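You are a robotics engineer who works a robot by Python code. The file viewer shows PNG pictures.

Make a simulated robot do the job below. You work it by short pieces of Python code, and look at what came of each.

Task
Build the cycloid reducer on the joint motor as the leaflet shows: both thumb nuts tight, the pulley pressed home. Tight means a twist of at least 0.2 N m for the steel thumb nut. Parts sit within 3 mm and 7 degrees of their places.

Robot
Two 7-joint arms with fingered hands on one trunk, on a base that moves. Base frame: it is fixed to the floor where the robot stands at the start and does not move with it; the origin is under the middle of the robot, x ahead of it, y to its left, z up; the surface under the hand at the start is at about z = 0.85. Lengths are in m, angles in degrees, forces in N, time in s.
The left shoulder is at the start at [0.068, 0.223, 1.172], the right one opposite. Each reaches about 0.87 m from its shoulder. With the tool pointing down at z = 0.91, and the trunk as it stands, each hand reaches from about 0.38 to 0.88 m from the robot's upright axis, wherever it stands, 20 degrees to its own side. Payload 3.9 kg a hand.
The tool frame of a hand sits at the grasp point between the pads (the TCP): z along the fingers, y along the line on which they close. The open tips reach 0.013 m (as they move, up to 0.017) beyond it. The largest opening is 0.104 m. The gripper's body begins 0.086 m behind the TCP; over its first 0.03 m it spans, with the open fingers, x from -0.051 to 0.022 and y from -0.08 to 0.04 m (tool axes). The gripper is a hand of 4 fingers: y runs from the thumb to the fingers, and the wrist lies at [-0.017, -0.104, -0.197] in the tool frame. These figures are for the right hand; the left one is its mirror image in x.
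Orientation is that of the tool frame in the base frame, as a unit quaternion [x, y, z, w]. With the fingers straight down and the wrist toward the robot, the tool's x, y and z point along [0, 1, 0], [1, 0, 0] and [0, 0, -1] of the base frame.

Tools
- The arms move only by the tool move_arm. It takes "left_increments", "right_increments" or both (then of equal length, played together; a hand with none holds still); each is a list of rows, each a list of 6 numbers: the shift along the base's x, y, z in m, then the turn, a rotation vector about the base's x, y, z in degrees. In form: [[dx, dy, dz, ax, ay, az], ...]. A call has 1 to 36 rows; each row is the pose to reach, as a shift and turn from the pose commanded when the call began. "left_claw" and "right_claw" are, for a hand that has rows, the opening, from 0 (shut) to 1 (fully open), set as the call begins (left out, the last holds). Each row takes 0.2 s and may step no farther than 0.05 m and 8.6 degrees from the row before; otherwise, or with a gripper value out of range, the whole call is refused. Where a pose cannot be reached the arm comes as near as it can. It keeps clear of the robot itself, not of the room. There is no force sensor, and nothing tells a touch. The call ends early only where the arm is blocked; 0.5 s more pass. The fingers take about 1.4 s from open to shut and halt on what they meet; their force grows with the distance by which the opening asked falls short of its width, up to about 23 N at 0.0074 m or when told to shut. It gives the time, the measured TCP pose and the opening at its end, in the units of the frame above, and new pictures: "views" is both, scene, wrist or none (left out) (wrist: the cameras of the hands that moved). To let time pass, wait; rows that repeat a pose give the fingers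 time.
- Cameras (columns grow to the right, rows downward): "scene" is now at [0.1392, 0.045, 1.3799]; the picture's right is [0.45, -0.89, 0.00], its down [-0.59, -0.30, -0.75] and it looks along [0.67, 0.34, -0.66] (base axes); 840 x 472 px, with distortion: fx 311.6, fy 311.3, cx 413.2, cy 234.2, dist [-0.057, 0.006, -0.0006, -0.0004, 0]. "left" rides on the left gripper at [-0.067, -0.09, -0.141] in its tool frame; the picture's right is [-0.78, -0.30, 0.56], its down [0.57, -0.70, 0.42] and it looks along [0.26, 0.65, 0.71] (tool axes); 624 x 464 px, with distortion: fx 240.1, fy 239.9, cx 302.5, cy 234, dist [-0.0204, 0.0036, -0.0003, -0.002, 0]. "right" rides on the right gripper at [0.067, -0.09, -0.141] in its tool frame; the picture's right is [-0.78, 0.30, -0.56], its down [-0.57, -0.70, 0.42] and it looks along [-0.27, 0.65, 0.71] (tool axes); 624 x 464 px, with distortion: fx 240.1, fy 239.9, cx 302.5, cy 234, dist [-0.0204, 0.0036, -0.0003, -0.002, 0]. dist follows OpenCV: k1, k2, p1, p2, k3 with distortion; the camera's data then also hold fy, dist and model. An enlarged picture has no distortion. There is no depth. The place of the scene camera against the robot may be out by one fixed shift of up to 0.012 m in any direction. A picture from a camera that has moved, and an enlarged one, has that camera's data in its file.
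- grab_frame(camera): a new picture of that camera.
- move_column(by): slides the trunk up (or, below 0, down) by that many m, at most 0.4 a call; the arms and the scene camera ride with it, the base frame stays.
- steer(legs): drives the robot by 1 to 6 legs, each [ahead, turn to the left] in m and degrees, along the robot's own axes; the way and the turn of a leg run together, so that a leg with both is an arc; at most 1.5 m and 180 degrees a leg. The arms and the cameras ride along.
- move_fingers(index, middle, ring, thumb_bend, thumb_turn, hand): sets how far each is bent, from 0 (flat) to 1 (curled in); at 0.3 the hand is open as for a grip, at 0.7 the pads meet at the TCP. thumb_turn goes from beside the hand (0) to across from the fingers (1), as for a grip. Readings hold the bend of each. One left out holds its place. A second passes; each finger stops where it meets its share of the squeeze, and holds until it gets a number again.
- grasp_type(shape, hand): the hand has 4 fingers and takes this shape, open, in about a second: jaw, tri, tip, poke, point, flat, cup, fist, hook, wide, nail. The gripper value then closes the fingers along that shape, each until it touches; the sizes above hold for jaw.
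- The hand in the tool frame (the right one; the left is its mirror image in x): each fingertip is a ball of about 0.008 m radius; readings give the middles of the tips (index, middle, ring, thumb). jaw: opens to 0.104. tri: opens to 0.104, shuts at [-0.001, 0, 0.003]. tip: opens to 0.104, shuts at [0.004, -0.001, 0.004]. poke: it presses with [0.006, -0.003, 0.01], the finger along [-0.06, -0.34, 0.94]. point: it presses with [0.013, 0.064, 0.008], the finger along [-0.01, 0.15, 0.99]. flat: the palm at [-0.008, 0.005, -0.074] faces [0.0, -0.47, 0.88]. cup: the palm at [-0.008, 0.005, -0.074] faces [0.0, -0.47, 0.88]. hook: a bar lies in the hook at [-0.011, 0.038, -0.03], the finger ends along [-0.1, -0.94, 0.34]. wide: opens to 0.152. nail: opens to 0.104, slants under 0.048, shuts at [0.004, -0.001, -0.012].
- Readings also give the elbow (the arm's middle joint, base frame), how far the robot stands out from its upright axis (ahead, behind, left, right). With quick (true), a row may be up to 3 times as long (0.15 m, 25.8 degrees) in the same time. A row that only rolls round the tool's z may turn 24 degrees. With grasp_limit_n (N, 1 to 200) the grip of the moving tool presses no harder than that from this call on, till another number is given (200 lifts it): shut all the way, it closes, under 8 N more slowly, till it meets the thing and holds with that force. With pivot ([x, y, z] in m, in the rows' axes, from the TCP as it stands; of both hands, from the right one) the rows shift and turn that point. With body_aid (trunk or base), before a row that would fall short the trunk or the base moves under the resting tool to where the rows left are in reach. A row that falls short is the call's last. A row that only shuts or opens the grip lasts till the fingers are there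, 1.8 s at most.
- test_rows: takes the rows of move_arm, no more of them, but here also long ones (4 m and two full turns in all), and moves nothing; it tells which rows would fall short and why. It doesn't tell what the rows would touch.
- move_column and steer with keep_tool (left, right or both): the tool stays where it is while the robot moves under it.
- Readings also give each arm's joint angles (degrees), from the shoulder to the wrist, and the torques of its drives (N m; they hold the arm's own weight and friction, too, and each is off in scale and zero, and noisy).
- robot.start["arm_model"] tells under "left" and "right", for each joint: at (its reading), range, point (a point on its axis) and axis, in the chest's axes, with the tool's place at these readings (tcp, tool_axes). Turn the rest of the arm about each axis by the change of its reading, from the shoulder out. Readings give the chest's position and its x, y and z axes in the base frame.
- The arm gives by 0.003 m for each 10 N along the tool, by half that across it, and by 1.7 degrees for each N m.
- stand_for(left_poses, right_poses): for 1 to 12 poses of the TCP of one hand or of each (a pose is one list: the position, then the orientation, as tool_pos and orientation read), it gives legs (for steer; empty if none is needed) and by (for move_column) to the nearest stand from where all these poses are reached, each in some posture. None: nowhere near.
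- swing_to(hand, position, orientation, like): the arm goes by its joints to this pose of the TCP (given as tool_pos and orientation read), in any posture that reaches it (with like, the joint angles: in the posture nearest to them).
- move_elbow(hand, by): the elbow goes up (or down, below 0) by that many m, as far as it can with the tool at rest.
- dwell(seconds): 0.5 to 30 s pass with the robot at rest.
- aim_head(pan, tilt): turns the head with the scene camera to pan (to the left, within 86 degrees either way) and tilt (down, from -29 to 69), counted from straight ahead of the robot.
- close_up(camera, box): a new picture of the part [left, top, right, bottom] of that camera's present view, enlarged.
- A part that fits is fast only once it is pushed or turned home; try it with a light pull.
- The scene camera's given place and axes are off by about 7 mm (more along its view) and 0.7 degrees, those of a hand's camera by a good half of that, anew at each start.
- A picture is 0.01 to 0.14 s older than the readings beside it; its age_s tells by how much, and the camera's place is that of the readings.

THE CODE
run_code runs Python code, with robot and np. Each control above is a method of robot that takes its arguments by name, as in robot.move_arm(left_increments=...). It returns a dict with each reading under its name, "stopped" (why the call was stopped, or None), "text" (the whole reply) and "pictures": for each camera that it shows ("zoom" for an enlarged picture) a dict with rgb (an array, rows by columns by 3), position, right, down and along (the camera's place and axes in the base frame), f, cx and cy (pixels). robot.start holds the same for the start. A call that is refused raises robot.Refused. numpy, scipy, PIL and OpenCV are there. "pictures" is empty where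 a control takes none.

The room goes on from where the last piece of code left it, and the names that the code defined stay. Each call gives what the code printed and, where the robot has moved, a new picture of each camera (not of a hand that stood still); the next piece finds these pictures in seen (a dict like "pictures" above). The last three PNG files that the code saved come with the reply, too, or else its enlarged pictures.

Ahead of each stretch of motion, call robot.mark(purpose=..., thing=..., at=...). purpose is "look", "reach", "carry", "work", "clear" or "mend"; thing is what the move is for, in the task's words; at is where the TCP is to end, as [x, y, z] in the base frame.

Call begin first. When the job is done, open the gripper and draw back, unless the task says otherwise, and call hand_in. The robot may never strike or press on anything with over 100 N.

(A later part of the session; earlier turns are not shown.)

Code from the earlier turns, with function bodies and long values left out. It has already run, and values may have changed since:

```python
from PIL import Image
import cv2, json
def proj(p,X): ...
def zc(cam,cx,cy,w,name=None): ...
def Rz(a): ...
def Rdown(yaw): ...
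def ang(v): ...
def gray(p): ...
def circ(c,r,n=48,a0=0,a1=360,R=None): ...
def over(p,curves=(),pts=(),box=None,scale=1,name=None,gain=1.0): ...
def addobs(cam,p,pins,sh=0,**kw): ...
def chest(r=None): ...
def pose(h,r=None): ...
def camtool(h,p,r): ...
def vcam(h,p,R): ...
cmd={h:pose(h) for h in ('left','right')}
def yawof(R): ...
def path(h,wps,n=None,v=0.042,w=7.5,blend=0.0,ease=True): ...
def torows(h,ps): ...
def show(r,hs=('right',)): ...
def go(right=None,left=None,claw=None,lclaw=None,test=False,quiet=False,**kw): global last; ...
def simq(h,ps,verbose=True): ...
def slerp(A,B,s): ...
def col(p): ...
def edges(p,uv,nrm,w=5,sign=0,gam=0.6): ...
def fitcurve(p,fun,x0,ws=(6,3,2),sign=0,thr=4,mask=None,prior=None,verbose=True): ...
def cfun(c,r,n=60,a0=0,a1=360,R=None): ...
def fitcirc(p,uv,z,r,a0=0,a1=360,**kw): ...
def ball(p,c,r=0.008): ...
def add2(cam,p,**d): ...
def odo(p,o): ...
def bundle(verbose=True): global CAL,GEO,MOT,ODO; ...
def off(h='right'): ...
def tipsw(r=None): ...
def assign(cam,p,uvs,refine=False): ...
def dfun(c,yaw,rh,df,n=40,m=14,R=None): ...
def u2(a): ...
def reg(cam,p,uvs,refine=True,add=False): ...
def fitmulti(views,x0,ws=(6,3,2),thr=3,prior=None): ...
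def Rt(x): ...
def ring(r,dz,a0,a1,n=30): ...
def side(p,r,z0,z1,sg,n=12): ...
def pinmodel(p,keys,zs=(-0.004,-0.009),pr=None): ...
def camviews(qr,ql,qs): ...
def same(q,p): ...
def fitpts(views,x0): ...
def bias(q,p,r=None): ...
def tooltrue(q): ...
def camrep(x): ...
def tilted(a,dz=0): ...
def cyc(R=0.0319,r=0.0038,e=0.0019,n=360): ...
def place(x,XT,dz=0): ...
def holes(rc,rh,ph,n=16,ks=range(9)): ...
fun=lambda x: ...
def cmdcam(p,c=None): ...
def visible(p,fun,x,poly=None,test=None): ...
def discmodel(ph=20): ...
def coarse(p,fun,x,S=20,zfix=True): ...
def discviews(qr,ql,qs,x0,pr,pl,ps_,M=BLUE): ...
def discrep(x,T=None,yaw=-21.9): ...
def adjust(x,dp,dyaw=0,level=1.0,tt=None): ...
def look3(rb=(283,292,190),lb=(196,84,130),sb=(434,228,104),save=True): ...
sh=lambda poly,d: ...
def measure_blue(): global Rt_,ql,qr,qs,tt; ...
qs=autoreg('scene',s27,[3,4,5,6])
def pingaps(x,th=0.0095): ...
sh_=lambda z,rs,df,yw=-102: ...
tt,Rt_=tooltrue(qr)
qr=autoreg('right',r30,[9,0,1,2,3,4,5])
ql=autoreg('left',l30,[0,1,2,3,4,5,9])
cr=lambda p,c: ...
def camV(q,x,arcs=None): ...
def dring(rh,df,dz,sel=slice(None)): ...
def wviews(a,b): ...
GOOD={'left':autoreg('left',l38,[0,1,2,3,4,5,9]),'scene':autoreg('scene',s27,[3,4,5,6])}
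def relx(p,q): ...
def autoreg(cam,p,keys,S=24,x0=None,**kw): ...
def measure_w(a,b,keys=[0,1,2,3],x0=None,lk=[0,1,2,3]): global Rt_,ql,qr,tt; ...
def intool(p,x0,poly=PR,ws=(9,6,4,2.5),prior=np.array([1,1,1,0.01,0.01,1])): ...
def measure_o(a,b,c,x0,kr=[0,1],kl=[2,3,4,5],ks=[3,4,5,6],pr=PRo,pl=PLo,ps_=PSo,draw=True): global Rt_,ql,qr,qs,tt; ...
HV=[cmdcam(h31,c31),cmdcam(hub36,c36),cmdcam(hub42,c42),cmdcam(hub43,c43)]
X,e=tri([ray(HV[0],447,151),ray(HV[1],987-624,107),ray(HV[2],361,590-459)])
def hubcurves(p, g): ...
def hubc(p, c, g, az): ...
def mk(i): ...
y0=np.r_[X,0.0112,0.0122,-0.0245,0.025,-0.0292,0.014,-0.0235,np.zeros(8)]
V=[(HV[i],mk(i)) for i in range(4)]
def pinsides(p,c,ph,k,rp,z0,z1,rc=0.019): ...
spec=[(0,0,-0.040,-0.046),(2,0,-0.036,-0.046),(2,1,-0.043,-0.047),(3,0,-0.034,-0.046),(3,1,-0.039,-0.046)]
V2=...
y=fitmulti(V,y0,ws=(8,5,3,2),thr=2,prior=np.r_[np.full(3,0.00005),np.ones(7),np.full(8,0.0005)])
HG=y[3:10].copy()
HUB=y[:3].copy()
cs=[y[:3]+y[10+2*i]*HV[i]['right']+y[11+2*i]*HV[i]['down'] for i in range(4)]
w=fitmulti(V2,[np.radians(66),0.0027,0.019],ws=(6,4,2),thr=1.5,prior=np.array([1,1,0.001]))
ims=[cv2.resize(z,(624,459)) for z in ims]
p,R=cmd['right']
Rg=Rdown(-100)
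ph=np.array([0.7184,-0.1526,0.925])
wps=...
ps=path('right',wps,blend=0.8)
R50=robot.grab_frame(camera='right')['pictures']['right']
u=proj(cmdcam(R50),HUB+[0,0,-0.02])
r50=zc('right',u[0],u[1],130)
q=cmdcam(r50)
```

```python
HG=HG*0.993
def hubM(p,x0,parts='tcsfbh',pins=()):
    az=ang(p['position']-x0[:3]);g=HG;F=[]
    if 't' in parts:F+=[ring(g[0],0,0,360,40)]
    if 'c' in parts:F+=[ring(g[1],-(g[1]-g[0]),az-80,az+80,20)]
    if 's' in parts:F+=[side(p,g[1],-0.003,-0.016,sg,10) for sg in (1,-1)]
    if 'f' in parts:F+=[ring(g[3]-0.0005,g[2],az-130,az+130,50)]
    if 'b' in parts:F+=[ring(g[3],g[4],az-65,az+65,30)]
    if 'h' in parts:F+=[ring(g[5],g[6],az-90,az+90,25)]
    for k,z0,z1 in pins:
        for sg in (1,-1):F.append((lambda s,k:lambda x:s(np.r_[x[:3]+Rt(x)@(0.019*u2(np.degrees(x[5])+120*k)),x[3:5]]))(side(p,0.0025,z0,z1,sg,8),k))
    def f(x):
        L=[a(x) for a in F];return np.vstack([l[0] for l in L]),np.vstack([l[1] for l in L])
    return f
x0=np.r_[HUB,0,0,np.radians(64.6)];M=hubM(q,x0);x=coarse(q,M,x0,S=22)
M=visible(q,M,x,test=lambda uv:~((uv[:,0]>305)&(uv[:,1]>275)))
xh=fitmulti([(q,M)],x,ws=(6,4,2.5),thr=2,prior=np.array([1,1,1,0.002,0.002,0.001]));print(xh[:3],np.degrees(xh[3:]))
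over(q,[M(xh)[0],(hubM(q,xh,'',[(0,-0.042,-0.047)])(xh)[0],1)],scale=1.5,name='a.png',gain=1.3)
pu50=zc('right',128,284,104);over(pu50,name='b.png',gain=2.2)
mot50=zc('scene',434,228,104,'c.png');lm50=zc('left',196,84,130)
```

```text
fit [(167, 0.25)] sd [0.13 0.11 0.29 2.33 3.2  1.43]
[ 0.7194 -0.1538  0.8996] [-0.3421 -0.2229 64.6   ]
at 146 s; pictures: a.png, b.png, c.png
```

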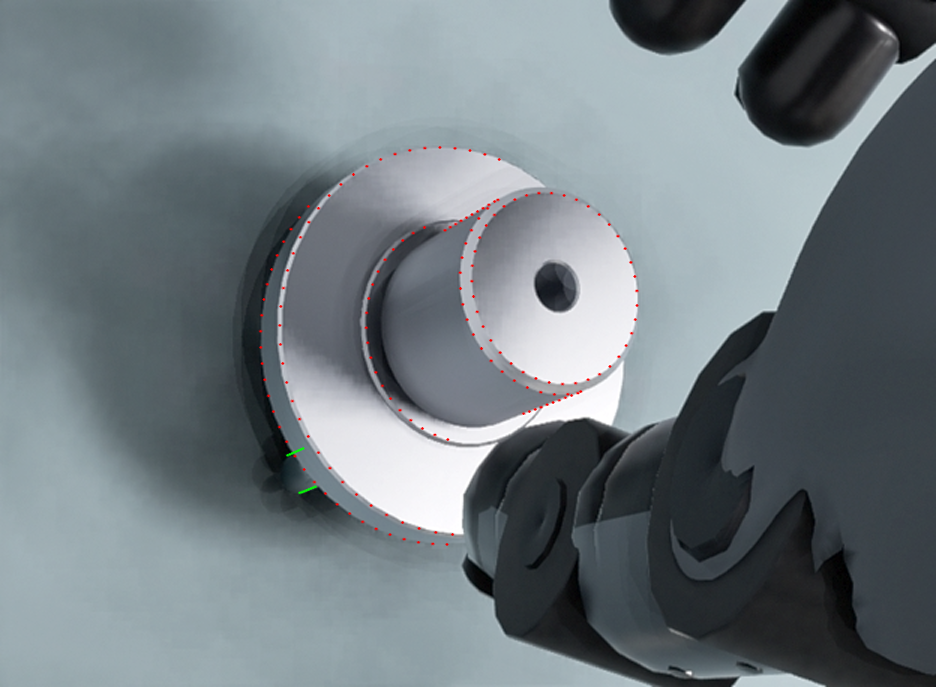

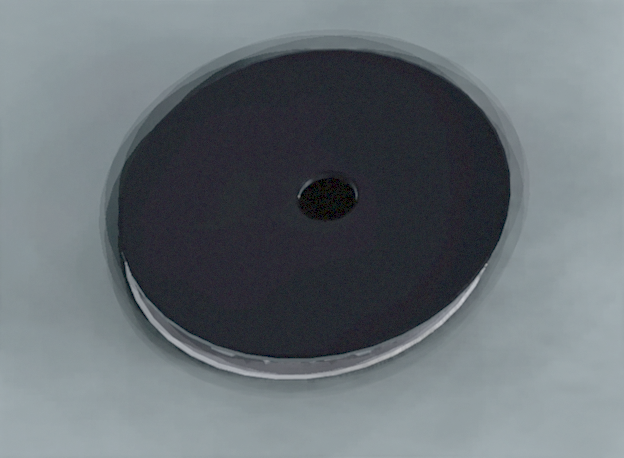

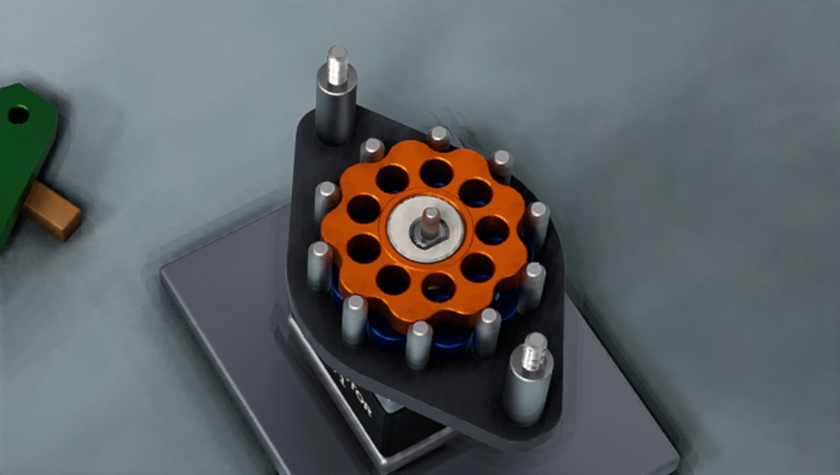

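```python
pg=xh[:3]-Rg@np.array([-0.0007,0.001,-0.006]);print(pg)
ps=path('right',[(np.r_[pg[:2],0.912],Rg),(pg,Rg)],v=0.014,blend=0.4);print(len(ps))
robot.mark(purpose='reach',thing='output hub',at=pg.tolist())
r=go(ps)
def hubtool(p,x0,name='a.png',tl=0.002):
    q=cmdcam(p);M=hubM(q,x0);M=visible(q,M,x0,test=lambda uv:np.array([cv2.pointPolygonTest(np.array(HP,np.float32),(float(a),float(b)),False)>0 for a,b in uv]))
    x=coarse(q,M,x0,S=12);x=fitmulti([(q,M)],x,ws=(6,4,2.5),thr=2,prior=np.array([1,1,1,tl,tl,0.001]))
    t,R=cmd['right'];print('in tool',(R.T@(x[:3]-t)*1000).round(2),'tilt',np.degrees(x[3:5]).round(2))
    over(q,[M(x)[0],(hubM(q,x,'',[(0,-0.040,-0.047)])(x)[0],1)],scale=1.5,name=name,gain=1.3);return x
HP=[(150,60),(335,100),(345,150),(420,170),(425,210),(380,260),(365,290),(280,305),(265,360),(150,360)]
r51=zc('right',283,270,190);x=hubtool(r51,xh)
```

```text
[ 0.7203 -0.153   0.8936]
6
["right joints allow a turn about the tool's z of: [50.0, -150.0]"]
right t=147.4 [ 0.7172 -0.1531  0.8923] yaw -100.0 err mm [-3.1 -0.1 -1.3] deg [0.2 0.1 0. ] w 0.0457 elbow [0.6109, 0.0924, 1.3885] H 1.4169
  q [-11.3, 88.9, -109.2, 66.3, -19.6, 20.9, -76.4] tq [-6.29, 17.92, -4.49, -3.94, -0.17, 0.13, 0.17]
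  tips [[0.0098, 0.0311, 0.0036], [-0.0109, 0.0302, 0.0045], [-0.0301, -0.0069, -0.0539], [0.0002, -0.0308, 0.0023]] [0.52, 0.52, 0.95, 0.52, 1.0]
fit [(92, 0.24)] sd [0.37 0.38 0.76 4.86 5.8  1.43]
in tool [-0.62 -0.25 -6.61] tilt [-0.14  0.58]
at 147 s; pictures: scene, right, a.png
```

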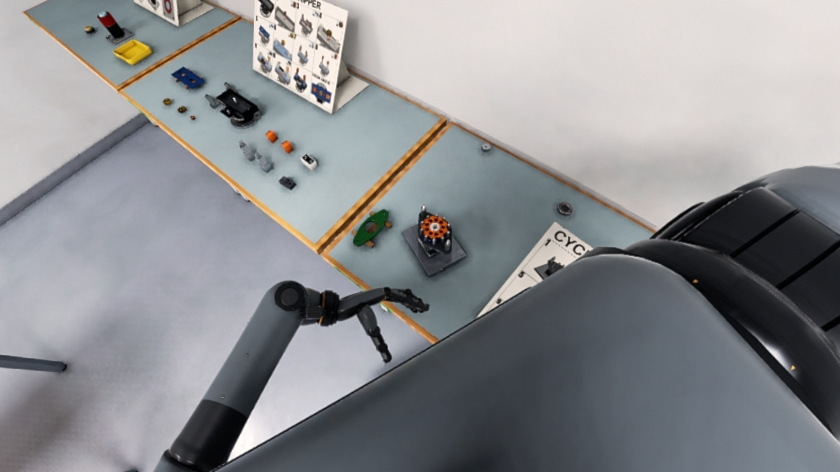

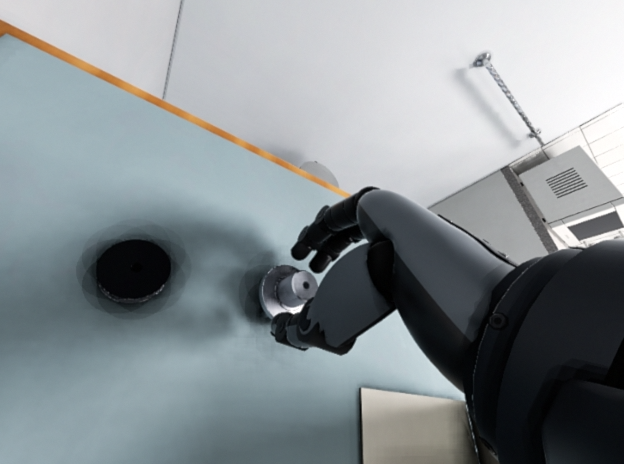

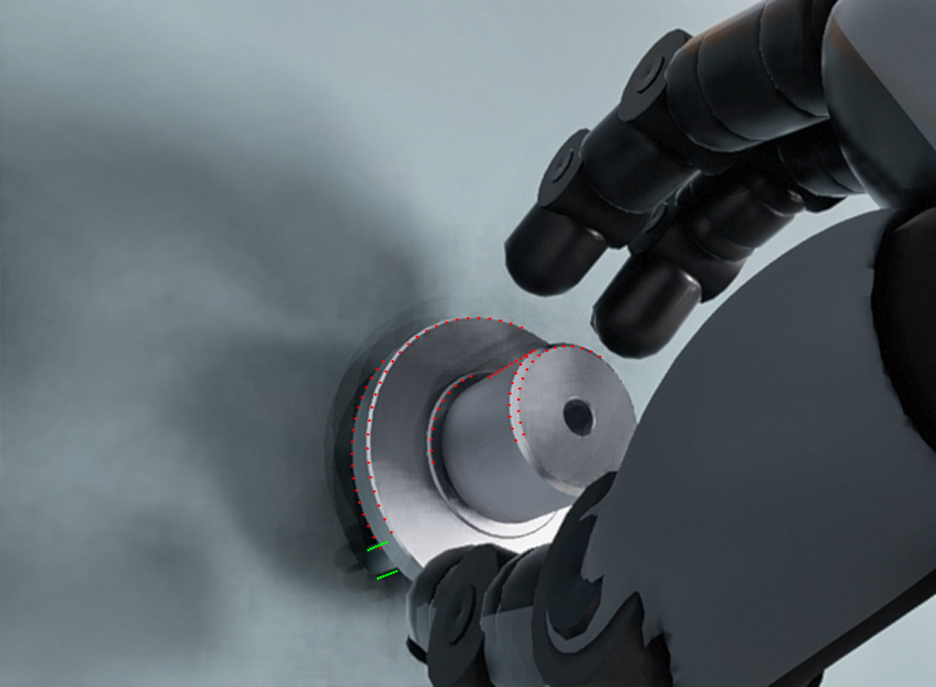

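```python
p,R=cmd['right']
r=go([(p,R)],claw=0.0,grasp_limit_n=7)
robot.mark(purpose='carry',thing='output hub',at=(p+[0,0,0.016]).tolist())
r=go([(p+[0,0,z],R) for z in (0.003,0.009,0.016)])
HP=[(150,100),(320,160),(335,215),(420,240),(420,290),(385,320),(350,345),(300,340),(265,400),(150,400)]
r52=zc('right',283,270,190);x[2]+=0.016;xh2=hubtool(r52,x,tl=0.05)
```

```text
["right joints allow a turn about the tool's z of: [50.0, -150.0]"]
right t=149.1 [ 0.7174 -0.1533  0.8927] yaw -100.0 err mm [-2.9 -0.3 -0.9] deg [0.2 0.1 0. ] w 0.016 elbow [0.6109, 0.0924, 1.3885] H 1.4169
  q [-11.3, 89.0, -109.2, 66.4, -19.6, 20.9, -76.3] tq [-5.16, 17.81, -4.83, -4.09, -0.11, 0.2, 0.09]
  tips [[0.0076, 0.015, 0.0042], [-0.0106, 0.014, 0.0039], [-0.0298, -0.0067, -0.056], [-0.0007, -0.0197, 0.003]] [0.65, 0.65, 0.96, 0.62, 1.0]
["right joints allow a turn about the tool's z of: [60.0, -150.0]"]
right t=150.2 [ 0.7185 -0.1513  0.9093] yaw -100.0 err mm [-1.8  1.7 -0.3] deg [0.2 0.1 0. ] w 0.0156 elbow [0.6144, 0.0929, 1.4035] H 1.4169
  q [-11.7, 92.1, -108.7, 69.6, -20.2, 20.5, -76.8] tq [-5.5, 18.0, -4.98, -4.26, -0.12, 0.35, 0.05]
  tips [[0.0076, 0.015, 0.0042], [-0.0106, 0.014, 0.0039], [-0.0297, -0.0052, -0.0643], [0.0, -0.0191, 0.0033]] [0.65, 0.65, 1.0, 0.62, 1.0]
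fit [(115, 0.37)] sd [0.28 0.31 0.57 6.36 5.27 1.43]
in tool [-1.38 -0.86 -4.35] tilt [ 0.26 -1.57]
at 150 s; pictures: scene, right, a.png
```

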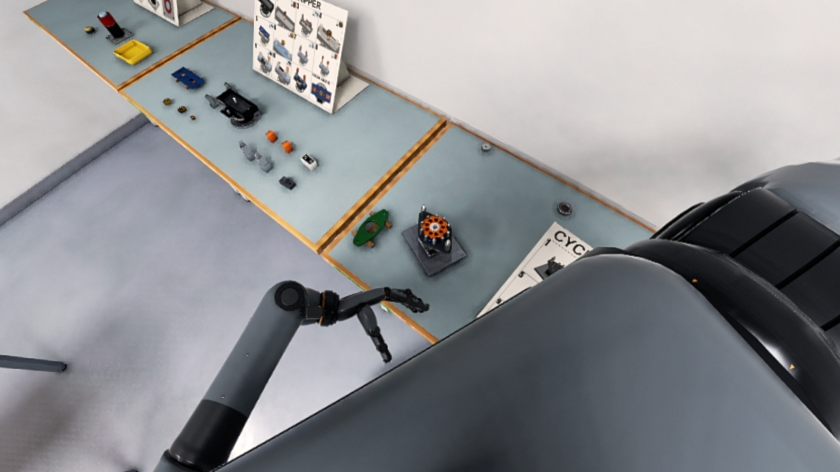

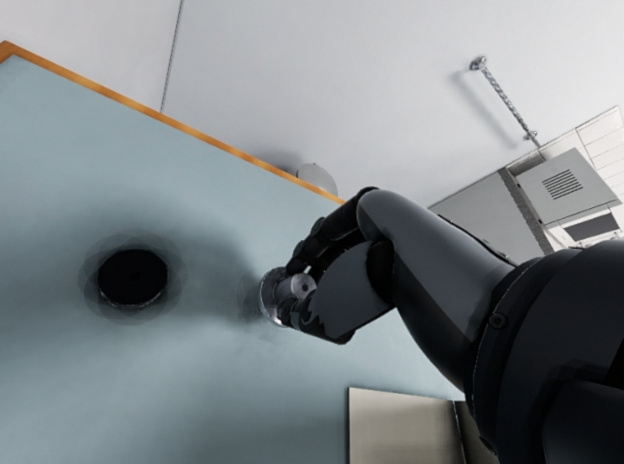

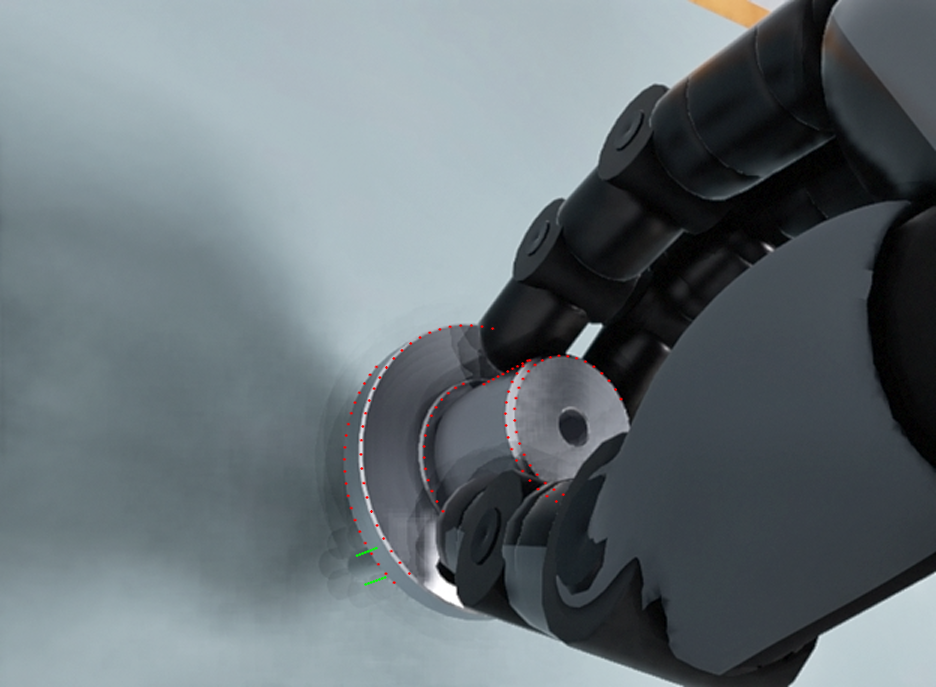

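```python
p,R=cmd['right'];Rp=Rdown(-5.9)
hdt=np.array([-0.0014,-0.0012,-0.0048])
pt=MOT[:3]+[0,0,0.0025+0.0475]-Rp@hdt+np.array([0.0015,-0.001,0.001]);print(pt)
wps=[(p+[0.002,0.01,0.06],Rdown(-100)),([0.725,0.05,1.03],Rdown(-92)),([0.715,0.29,1.045],Rdown(-76)),([0.60,0.45,1.045],Rdown(-38)),(np.r_[pt[:2],1.035],Rp),(pt,Rp)]
ps=path('right',wps,v=0.036,w=6.5,blend=1.2);print(len(ps))
q_,c=simq('right',ps,verbose=False);print(q_,c);print(np.array([a for a,b in ps[-8:]]))
robot.mark(purpose='carry',thing='output hub',at=pt.tolist())
if c>0.035 and len(ps)<=36:
    r=go(ps)
    r53,l53,s53=look3(rb=(283,300,190),lb=(200,72,150))
```

```text
[0.4419 0.5022 0.9928]
30
[  42.7422   61.7928  -70.0053  112.0834 -138.1798  103.3692  -34.7206] 0.08052936374554141
[[0.5692 0.4602 1.0431]
 [0.5378 0.4705 1.0411]
 [0.5064 0.4809 1.0391]
 [0.4751 0.4912 1.0371]
 [0.4479 0.5002 1.0306]
 [0.4419 0.5022 1.004 ]
 [0.4419 0.5022 0.9939]
 [0.4419 0.5022 0.9928]]
["right joints allow a turn about the tool's z of: [280.0, -160.0]"]
right t=156.7 [0.442  0.5034 0.9909] yaw -6.2 err mm [ 0.1  1.2 -1.9] deg [ 0.2  0.2 -0.3] w 0.0155 elbow [0.588, 0.316, 1.3335] H 1.4245
  q [44.3, 61.7, -72.5, 110.9, -137.5, 101.5, -33.8] tq [10.24, 6.1, 6.36, 1.9, 0.22, 0.64, 0.11]
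  tips [[0.0076, 0.015, 0.0042], [-0.0103, 0.0142, 0.0054], [-0.0295, -0.0046, -0.064], [0.0007, -0.0183, 0.0026]] [0.65, 0.65, 1.0, 0.62, 1.0]
at 157 s; pictures: scene, right, a.png, b.png, c.png
```

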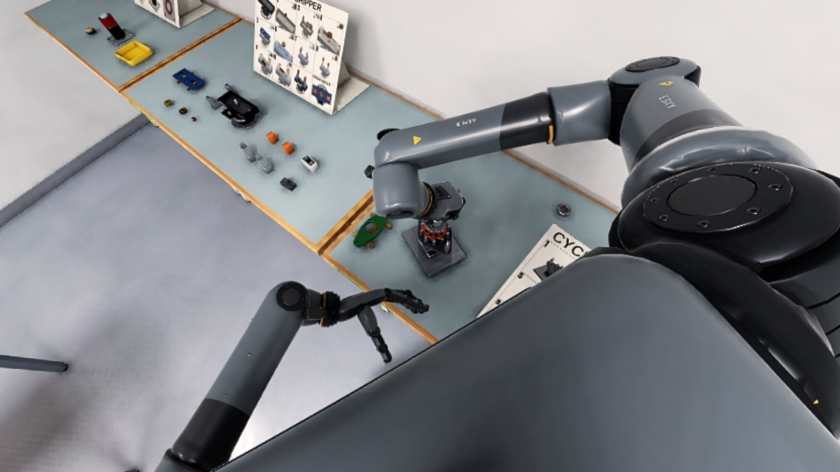

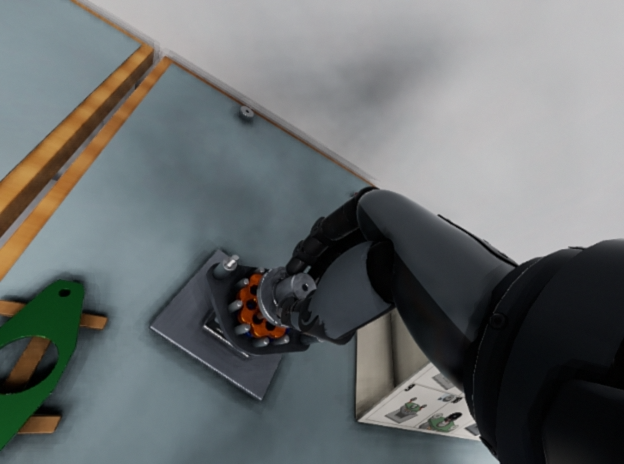

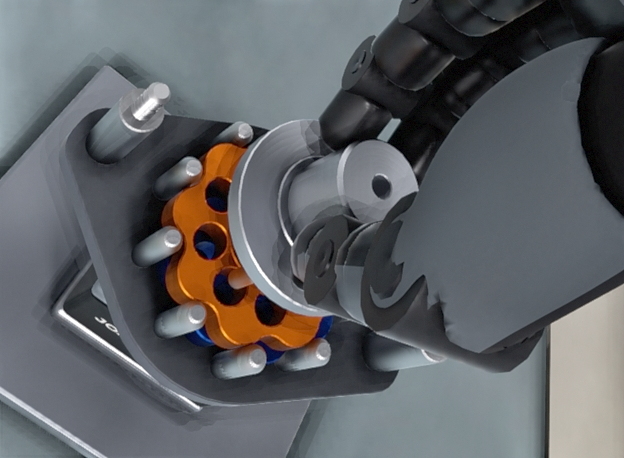

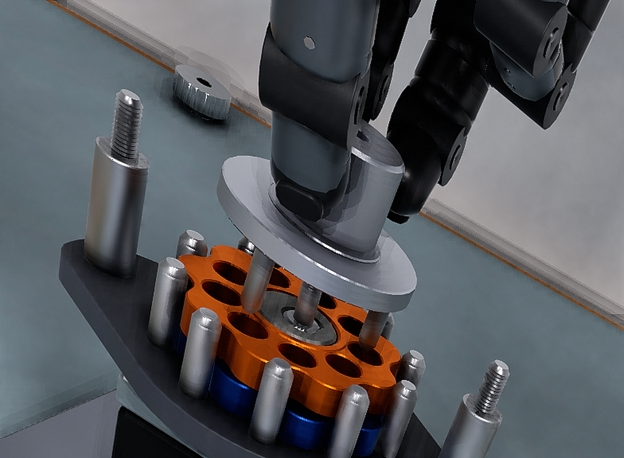

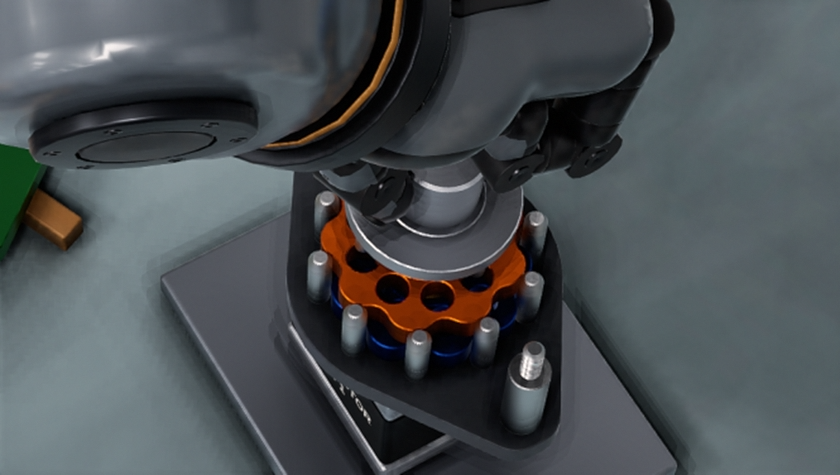

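```python
def inpoly(poly): return lambda uv:np.array([cv2.pointPolygonTest(np.array(poly,np.float32),(float(a),float(b)),False)>0 for a,b in uv])
def joinM(*F):
    def f(x):
        L=[a(x) for a in F];return np.vstack([l[0] for l in L]),np.vstack([l[1] for l in L])
    return f
def hubviews(qr,ql,qs,x0,lp=((0,-0.036,-0.045),(1,-0.038,-0.045)),rp=()):
    g=HG;al=ang(ql['position']-x0[:3]);as_=ang(qs['position']-x0[:3])
    V=[(qr,visible(qr,hubM(qr,x0),x0,[(150,10),(315,70),(335,140),(420,150),(420,195),(385,225),(345,205),(290,240),(295,320),(150,320)]))]
    V.append((ql,joinM(ring(g[3],g[4],al-75,al+75,40),ring(g[3]-0.0005,g[2],al+95,al+125,10),ring(g[3]-0.0005,g[2],al-125,al-95,10),side(ql,g[1],-0.003,-0.019,1,12),ring(g[0],0,al+95,al+135,10))))
    if lp:V.append((ql,hubM(ql,x0,'',lp)))
    if rp:V.append((qr,hubM(qr,x0,'',rp)))
    V.append((qs,joinM(ring(g[3],g[4],as_-60,as_+70,40),ring(g[3]-0.0005,g[2],as_+75,as_+100,10),ring(g[5],g[6],as_-20,as_+80,15))))
    return V
def measure_h(a,b,c,x0=None,kr=[0,1,2,3],kl=[1,2,3,4,5],ks=[2,3,4,5,6],**kw):
    global qr,ql,qs,tt,Rt_
    qr=autoreg('right',a,kr);ql=autoreg('left',b,kl,S=10,x0=relx(b,GOOD['left']));qs=autoreg('scene',c,ks,S=16,x0=CAL['scene'])
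    tt,Rt_=tooltrue(qr);print('tool true - cmd',((tt-cmd['right'][0])*1000).round(1))
    if x0 is None: x0=np.r_[tt+Rt_@hdt,htilt,np.radians(yawof(Rt_)+hrel)]
    V=hubviews(qr,ql,qs,x0,**kw);x=fitmulti(V,x0,ws=(8,5,3,2),thr=2,prior=np.array([1,1,1,0.05,0.05,0.2]))
    tip=x[:3]+Rt(x)@[0,0,-0.0475];fb=x[:3]+Rt(x)@[0,0,HG[4]]
    print('top',((x[:3]-MOT[:3])*1000).round(2),'flange bottom',((fb-MOT[:3])*1000).round(2),'tips',((tip-MOT[:3])*1000).round(2),'tilt',np.degrees(x[3:5]).round(2),'pin angle %.2f'%np.degrees(x[5]),'in tool',(Rt_.T@(x[:3]-tt)*1000).round(2))
    for q,nm in ((qr,'a.png'),(ql,'b.png'),(qs,'c.png')):
        over(q,[v[1](x)[0] for v in V if v[0] is q]+[(pinmodel(q,k,(-0.004,-0.009))[0],1) for k in [kr if q is qr else kl if q is ql else ks]]+[(circ(tip+Rt(x)@(0.019*u2(np.degrees(x[5])+120*k)),0.0015,10),2) for k in range(3)],scale=1.5,name=nm,gain=1.3)
    return x
htilt=np.zeros(2);hrel=164.6
xh3=measure_h(r53,l53,s53)
```

```text
right shift [-1. -7.] dx [ 0.1  2.1  0.7 -0.9  1.   2.4] n 120 med 0.34
left shift [0. 0.] dx [-1.2 -0.7 -0.4 -0.   0.1  3.9] n 150 med 0.16
scene shift [-1.  0.] dx [ 0.2  0.3  2.3 -0.1  0.  -0.2] n 150 med 0.35
tool true - cmd [-0.9  1.3 -1.9]
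fit [(104, 0.98), (82, 0.4), (32, 0.34), (65, 0.37)] sd [0.11 0.07 0.07 2.71 4.07 6.63]
top [ 1.29 -0.47 47.57] flange bottom [ 1.1   1.24 18.46] tips [0.98 2.32 0.15] tilt [3.37 0.38] pin angle 155.95 in tool [-2.06 -0.46 -3.28]
at 157 s; pictures: a.png, b.png, c.png
```

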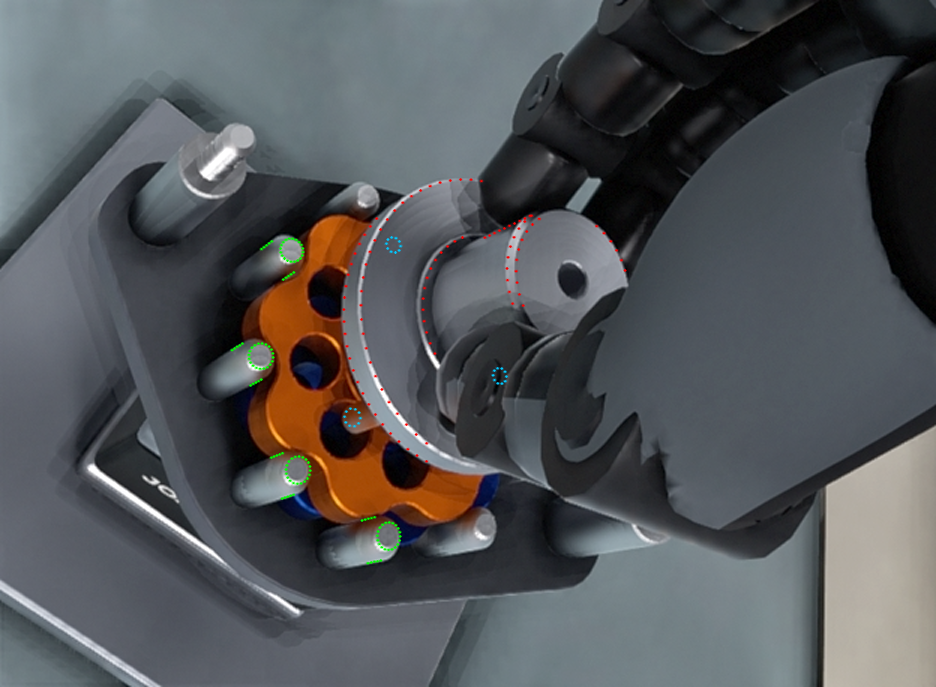

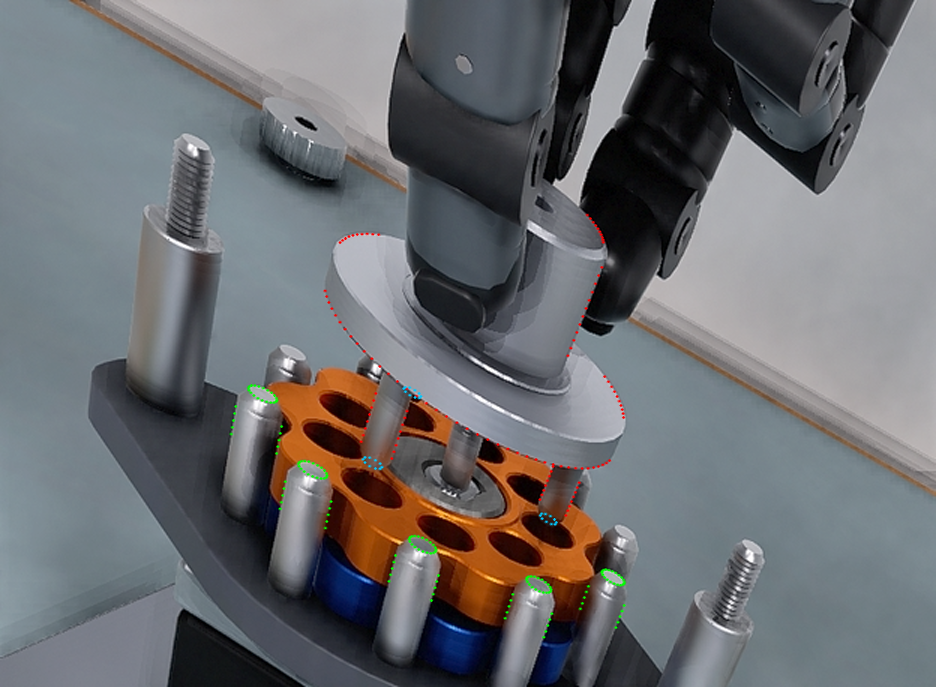

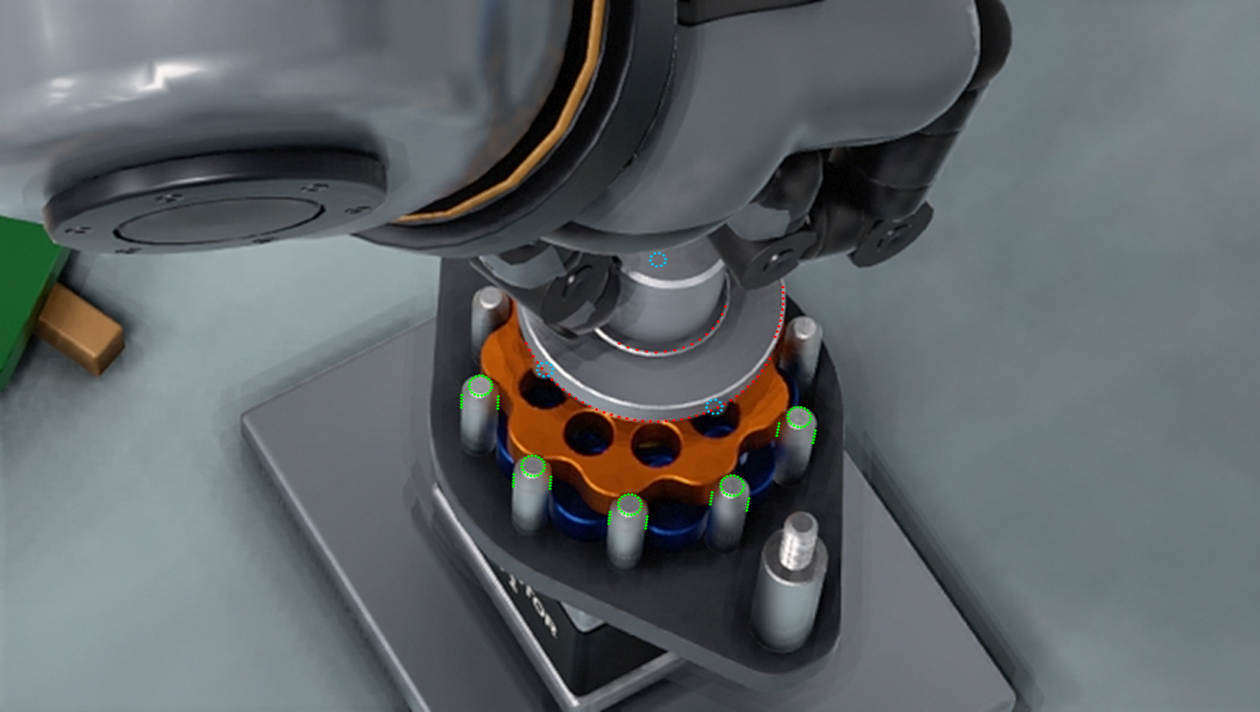

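```python
x=xh3;tip=x[:3]+Rt(x)@[0,0,-0.0475];xt=np.r_[tip,x[3:]]
goal=MOT[:3]+0.0008*u2(78)+[0,0,-0.0005]
p1,R1=adjust(xt,goal-tip,dyaw=158.6-np.degrees(x[5]),level=0.95,tt=tt);p0,R0_=cmd['right'];print(p1-p0)
p2=p1+[0,0,-0.0052]
robot.mark(purpose='carry',thing='output hub',at=p2.tolist())
r=go([((p0+p1)/2,slerp(R0_,R1,0.5)),(p1,R1),(p1+[0,0,-0.0025],R1),(p2,R1)])
r54,l54,s54=look3(rb=(283,300,190),lb=(200,72,150),save=False)
hdt=np.array([-0.002,-0.0005,-0.0033]);hrel=162.1
xh4=measure_h(r54,l54,s54,lp=((0,-0.036,-0.043),(1,-0.038,-0.043)))
```

```text
[-0.0012  0.001  -0.0007]
["right joints allow a turn about the tool's z of: [280.0, -130.0]"]
right t=157.8 [0.4397 0.5048 0.9874] yaw -3.3 err mm [-1.   1.6  0.5] deg [-0.1  0.1 -0.1] w 0.0155 elbow [0.584, 0.3241, 1.3305] H 1.4245
  q [45.3, 59.9, -73.7, 108.7, -137.2, 102.2, -37.6] tq [10.65, 6.24, 6.63, 1.88, 0.27, 0.67, 0.13]
  tips [[0.0076, 0.015, 0.0042], [-0.0103, 0.0142, 0.0054], [-0.0295, -0.0046, -0.064], [0.0007, -0.0183, 0.0026]] [0.65, 0.65, 1.0, 0.62, 1.0]
right shift [4. 2.] dx [-1.  -0.1  0.8 -0.2  0.4  3.7] n 120 med 0.34
left shift [0. 0.] dx [-1.2 -0.7 -0.3  0.3  0.4  3.8] n 150 med 0.16
scene shift [-1.  0.] dx [ 0.2  0.2  2.2 -0.   0.   0. ] n 150 med 0.31
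tool true - cmd [-2.   0.7 -1.9]
fit [(109, 0.86), (82, 0.3), (32, 0.23), (65, 0.34)] sd [0.12 0.07 0.07 2.4  4.13 5.55]
top [-1.07  0.12 41.75] flange bottom [-0.97  0.26 12.6 ] tips [-0.91  0.34 -5.75] tilt [ 0.26 -0.19] pin angle 159.20 in tool [-2.08 -0.56 -3.18]
at 158 s; pictures: scene, right, a.png, b.png, c.png
```

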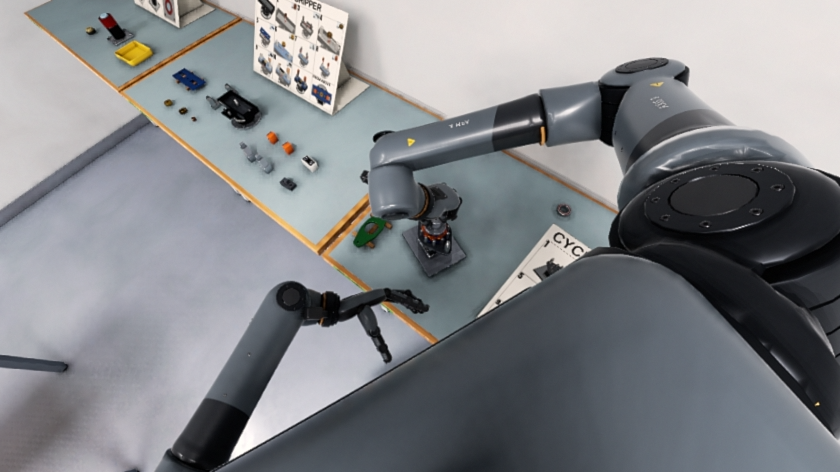

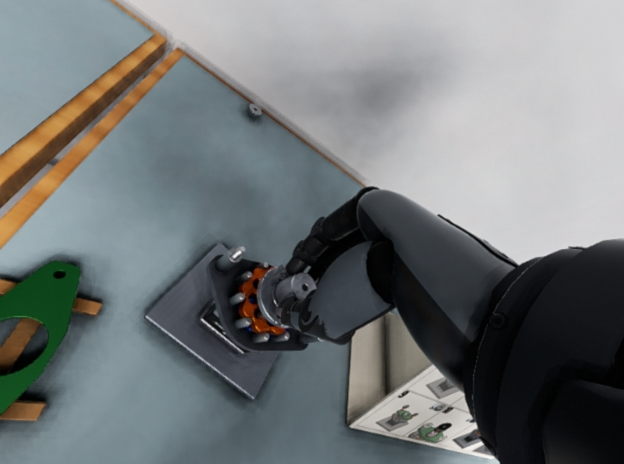

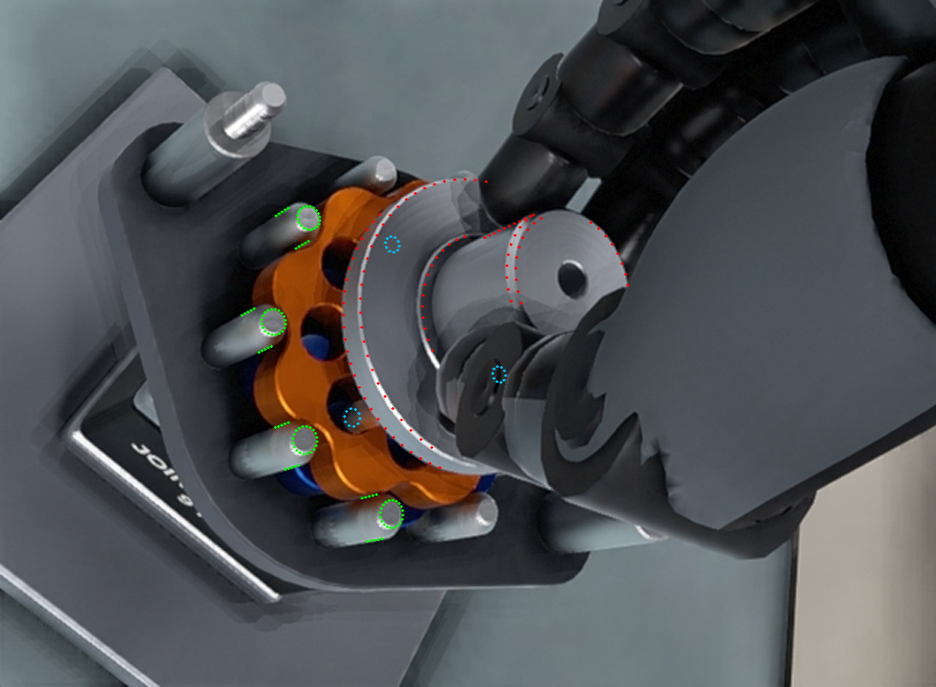

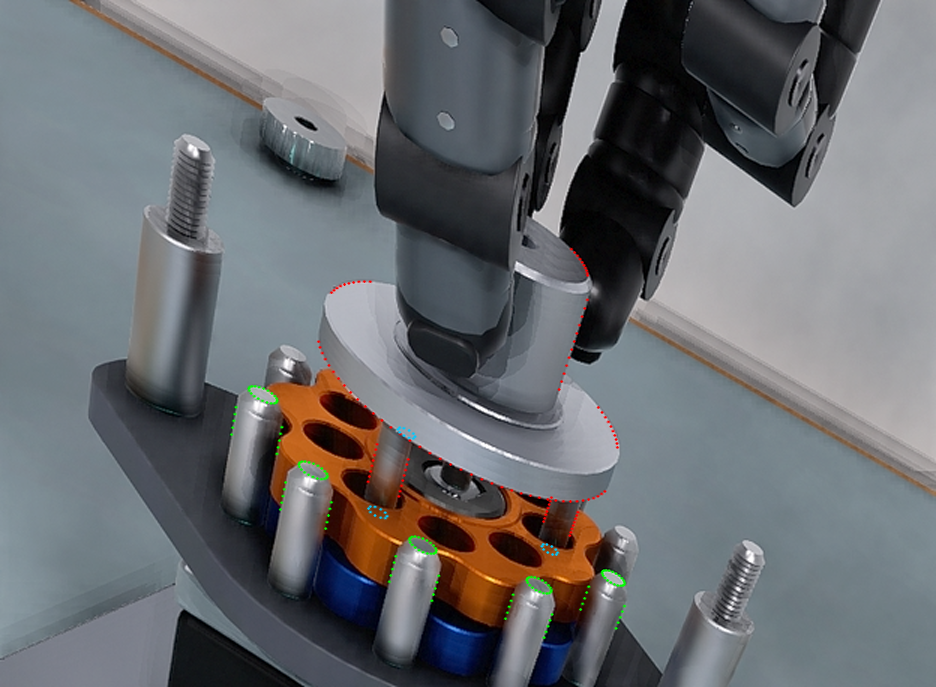

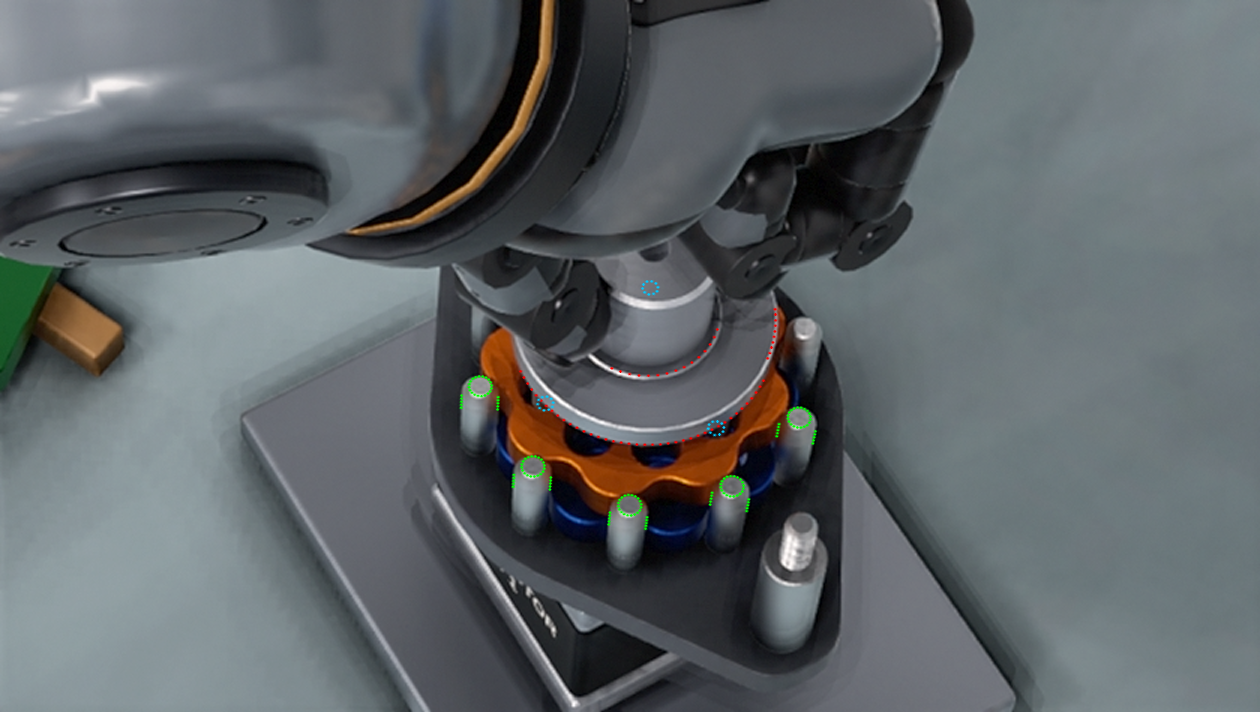

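```python
p,R=cmd['right'];R1=Rz(-0.4)@R;d=np.array([0.0008,-0.0003,0]);p2=p+d+[0,0,-0.0075]
robot.mark(purpose='carry',thing='output hub',at=p2.tolist())
r=go([(p+d+[0,0,-z],R1) for z in (0.001,0.003,0.0055,0.0075)])
r55,l55,s55=look3(rb=(283,300,190),lb=(200,72,150),save=False)
xh5=measure_h(r55,l55,s55,lp=((0,-0.0345,-0.0375),))
```

```text
["right joints allow a turn about the tool's z of: [280.0, -130.0]"]
right t=158.9 [0.4393 0.5046 0.978 ] yaw -3.7 err mm [-2.2  1.7 -1.4] deg [ 0.   0.  -0.1] w 0.0145 elbow [0.5832, 0.3257, 1.325] H 1.4245
  q [44.9, 59.1, -74.0, 107.4, -137.6, 101.6, -37.3] tq [10.6, 5.89, 6.67, 2.05, 0.36, 0.67, 0.07]
  tips [[0.0083, 0.0135, 0.004], [-0.0103, 0.0142, 0.0054], [-0.0295, -0.0046, -0.064], [-0.001, -0.0193, 0.0029]] [0.66, 0.64, 1.0, 0.62, 1.0]
right shift [ 1. -5.] dx [-0.3  1.5  0.9 -0.7  0.6  2.7] n 120 med 0.26
left shift [0. 0.] dx [-1.1 -0.4 -0.4  0.6  0.1  3.9] n 150 med 0.14
scene shift [ 0. -2.] dx [ 0.2  0.3  2.7 -0.3  0.1  0.1] n 150 med 0.4
tool true - cmd [-1.9  1.2 -2.1]
fit [(110, 0.85), (82, 0.29), (16, 0.38), (65, 0.39)] sd [0.14 0.07 0.09 4.06 5.01 7.64]
top [-0.68 -0.12 34.19] flange bottom [-0.48 -0.04  5.04] tips [ -0.36   0.02 -13.31] tilt [ 0.17 -0.39] pin angle 160.79 in tool [-2.54 -1.08 -3.33]
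at 159 s; pictures: scene, right, a.png, b.png, c.png
```

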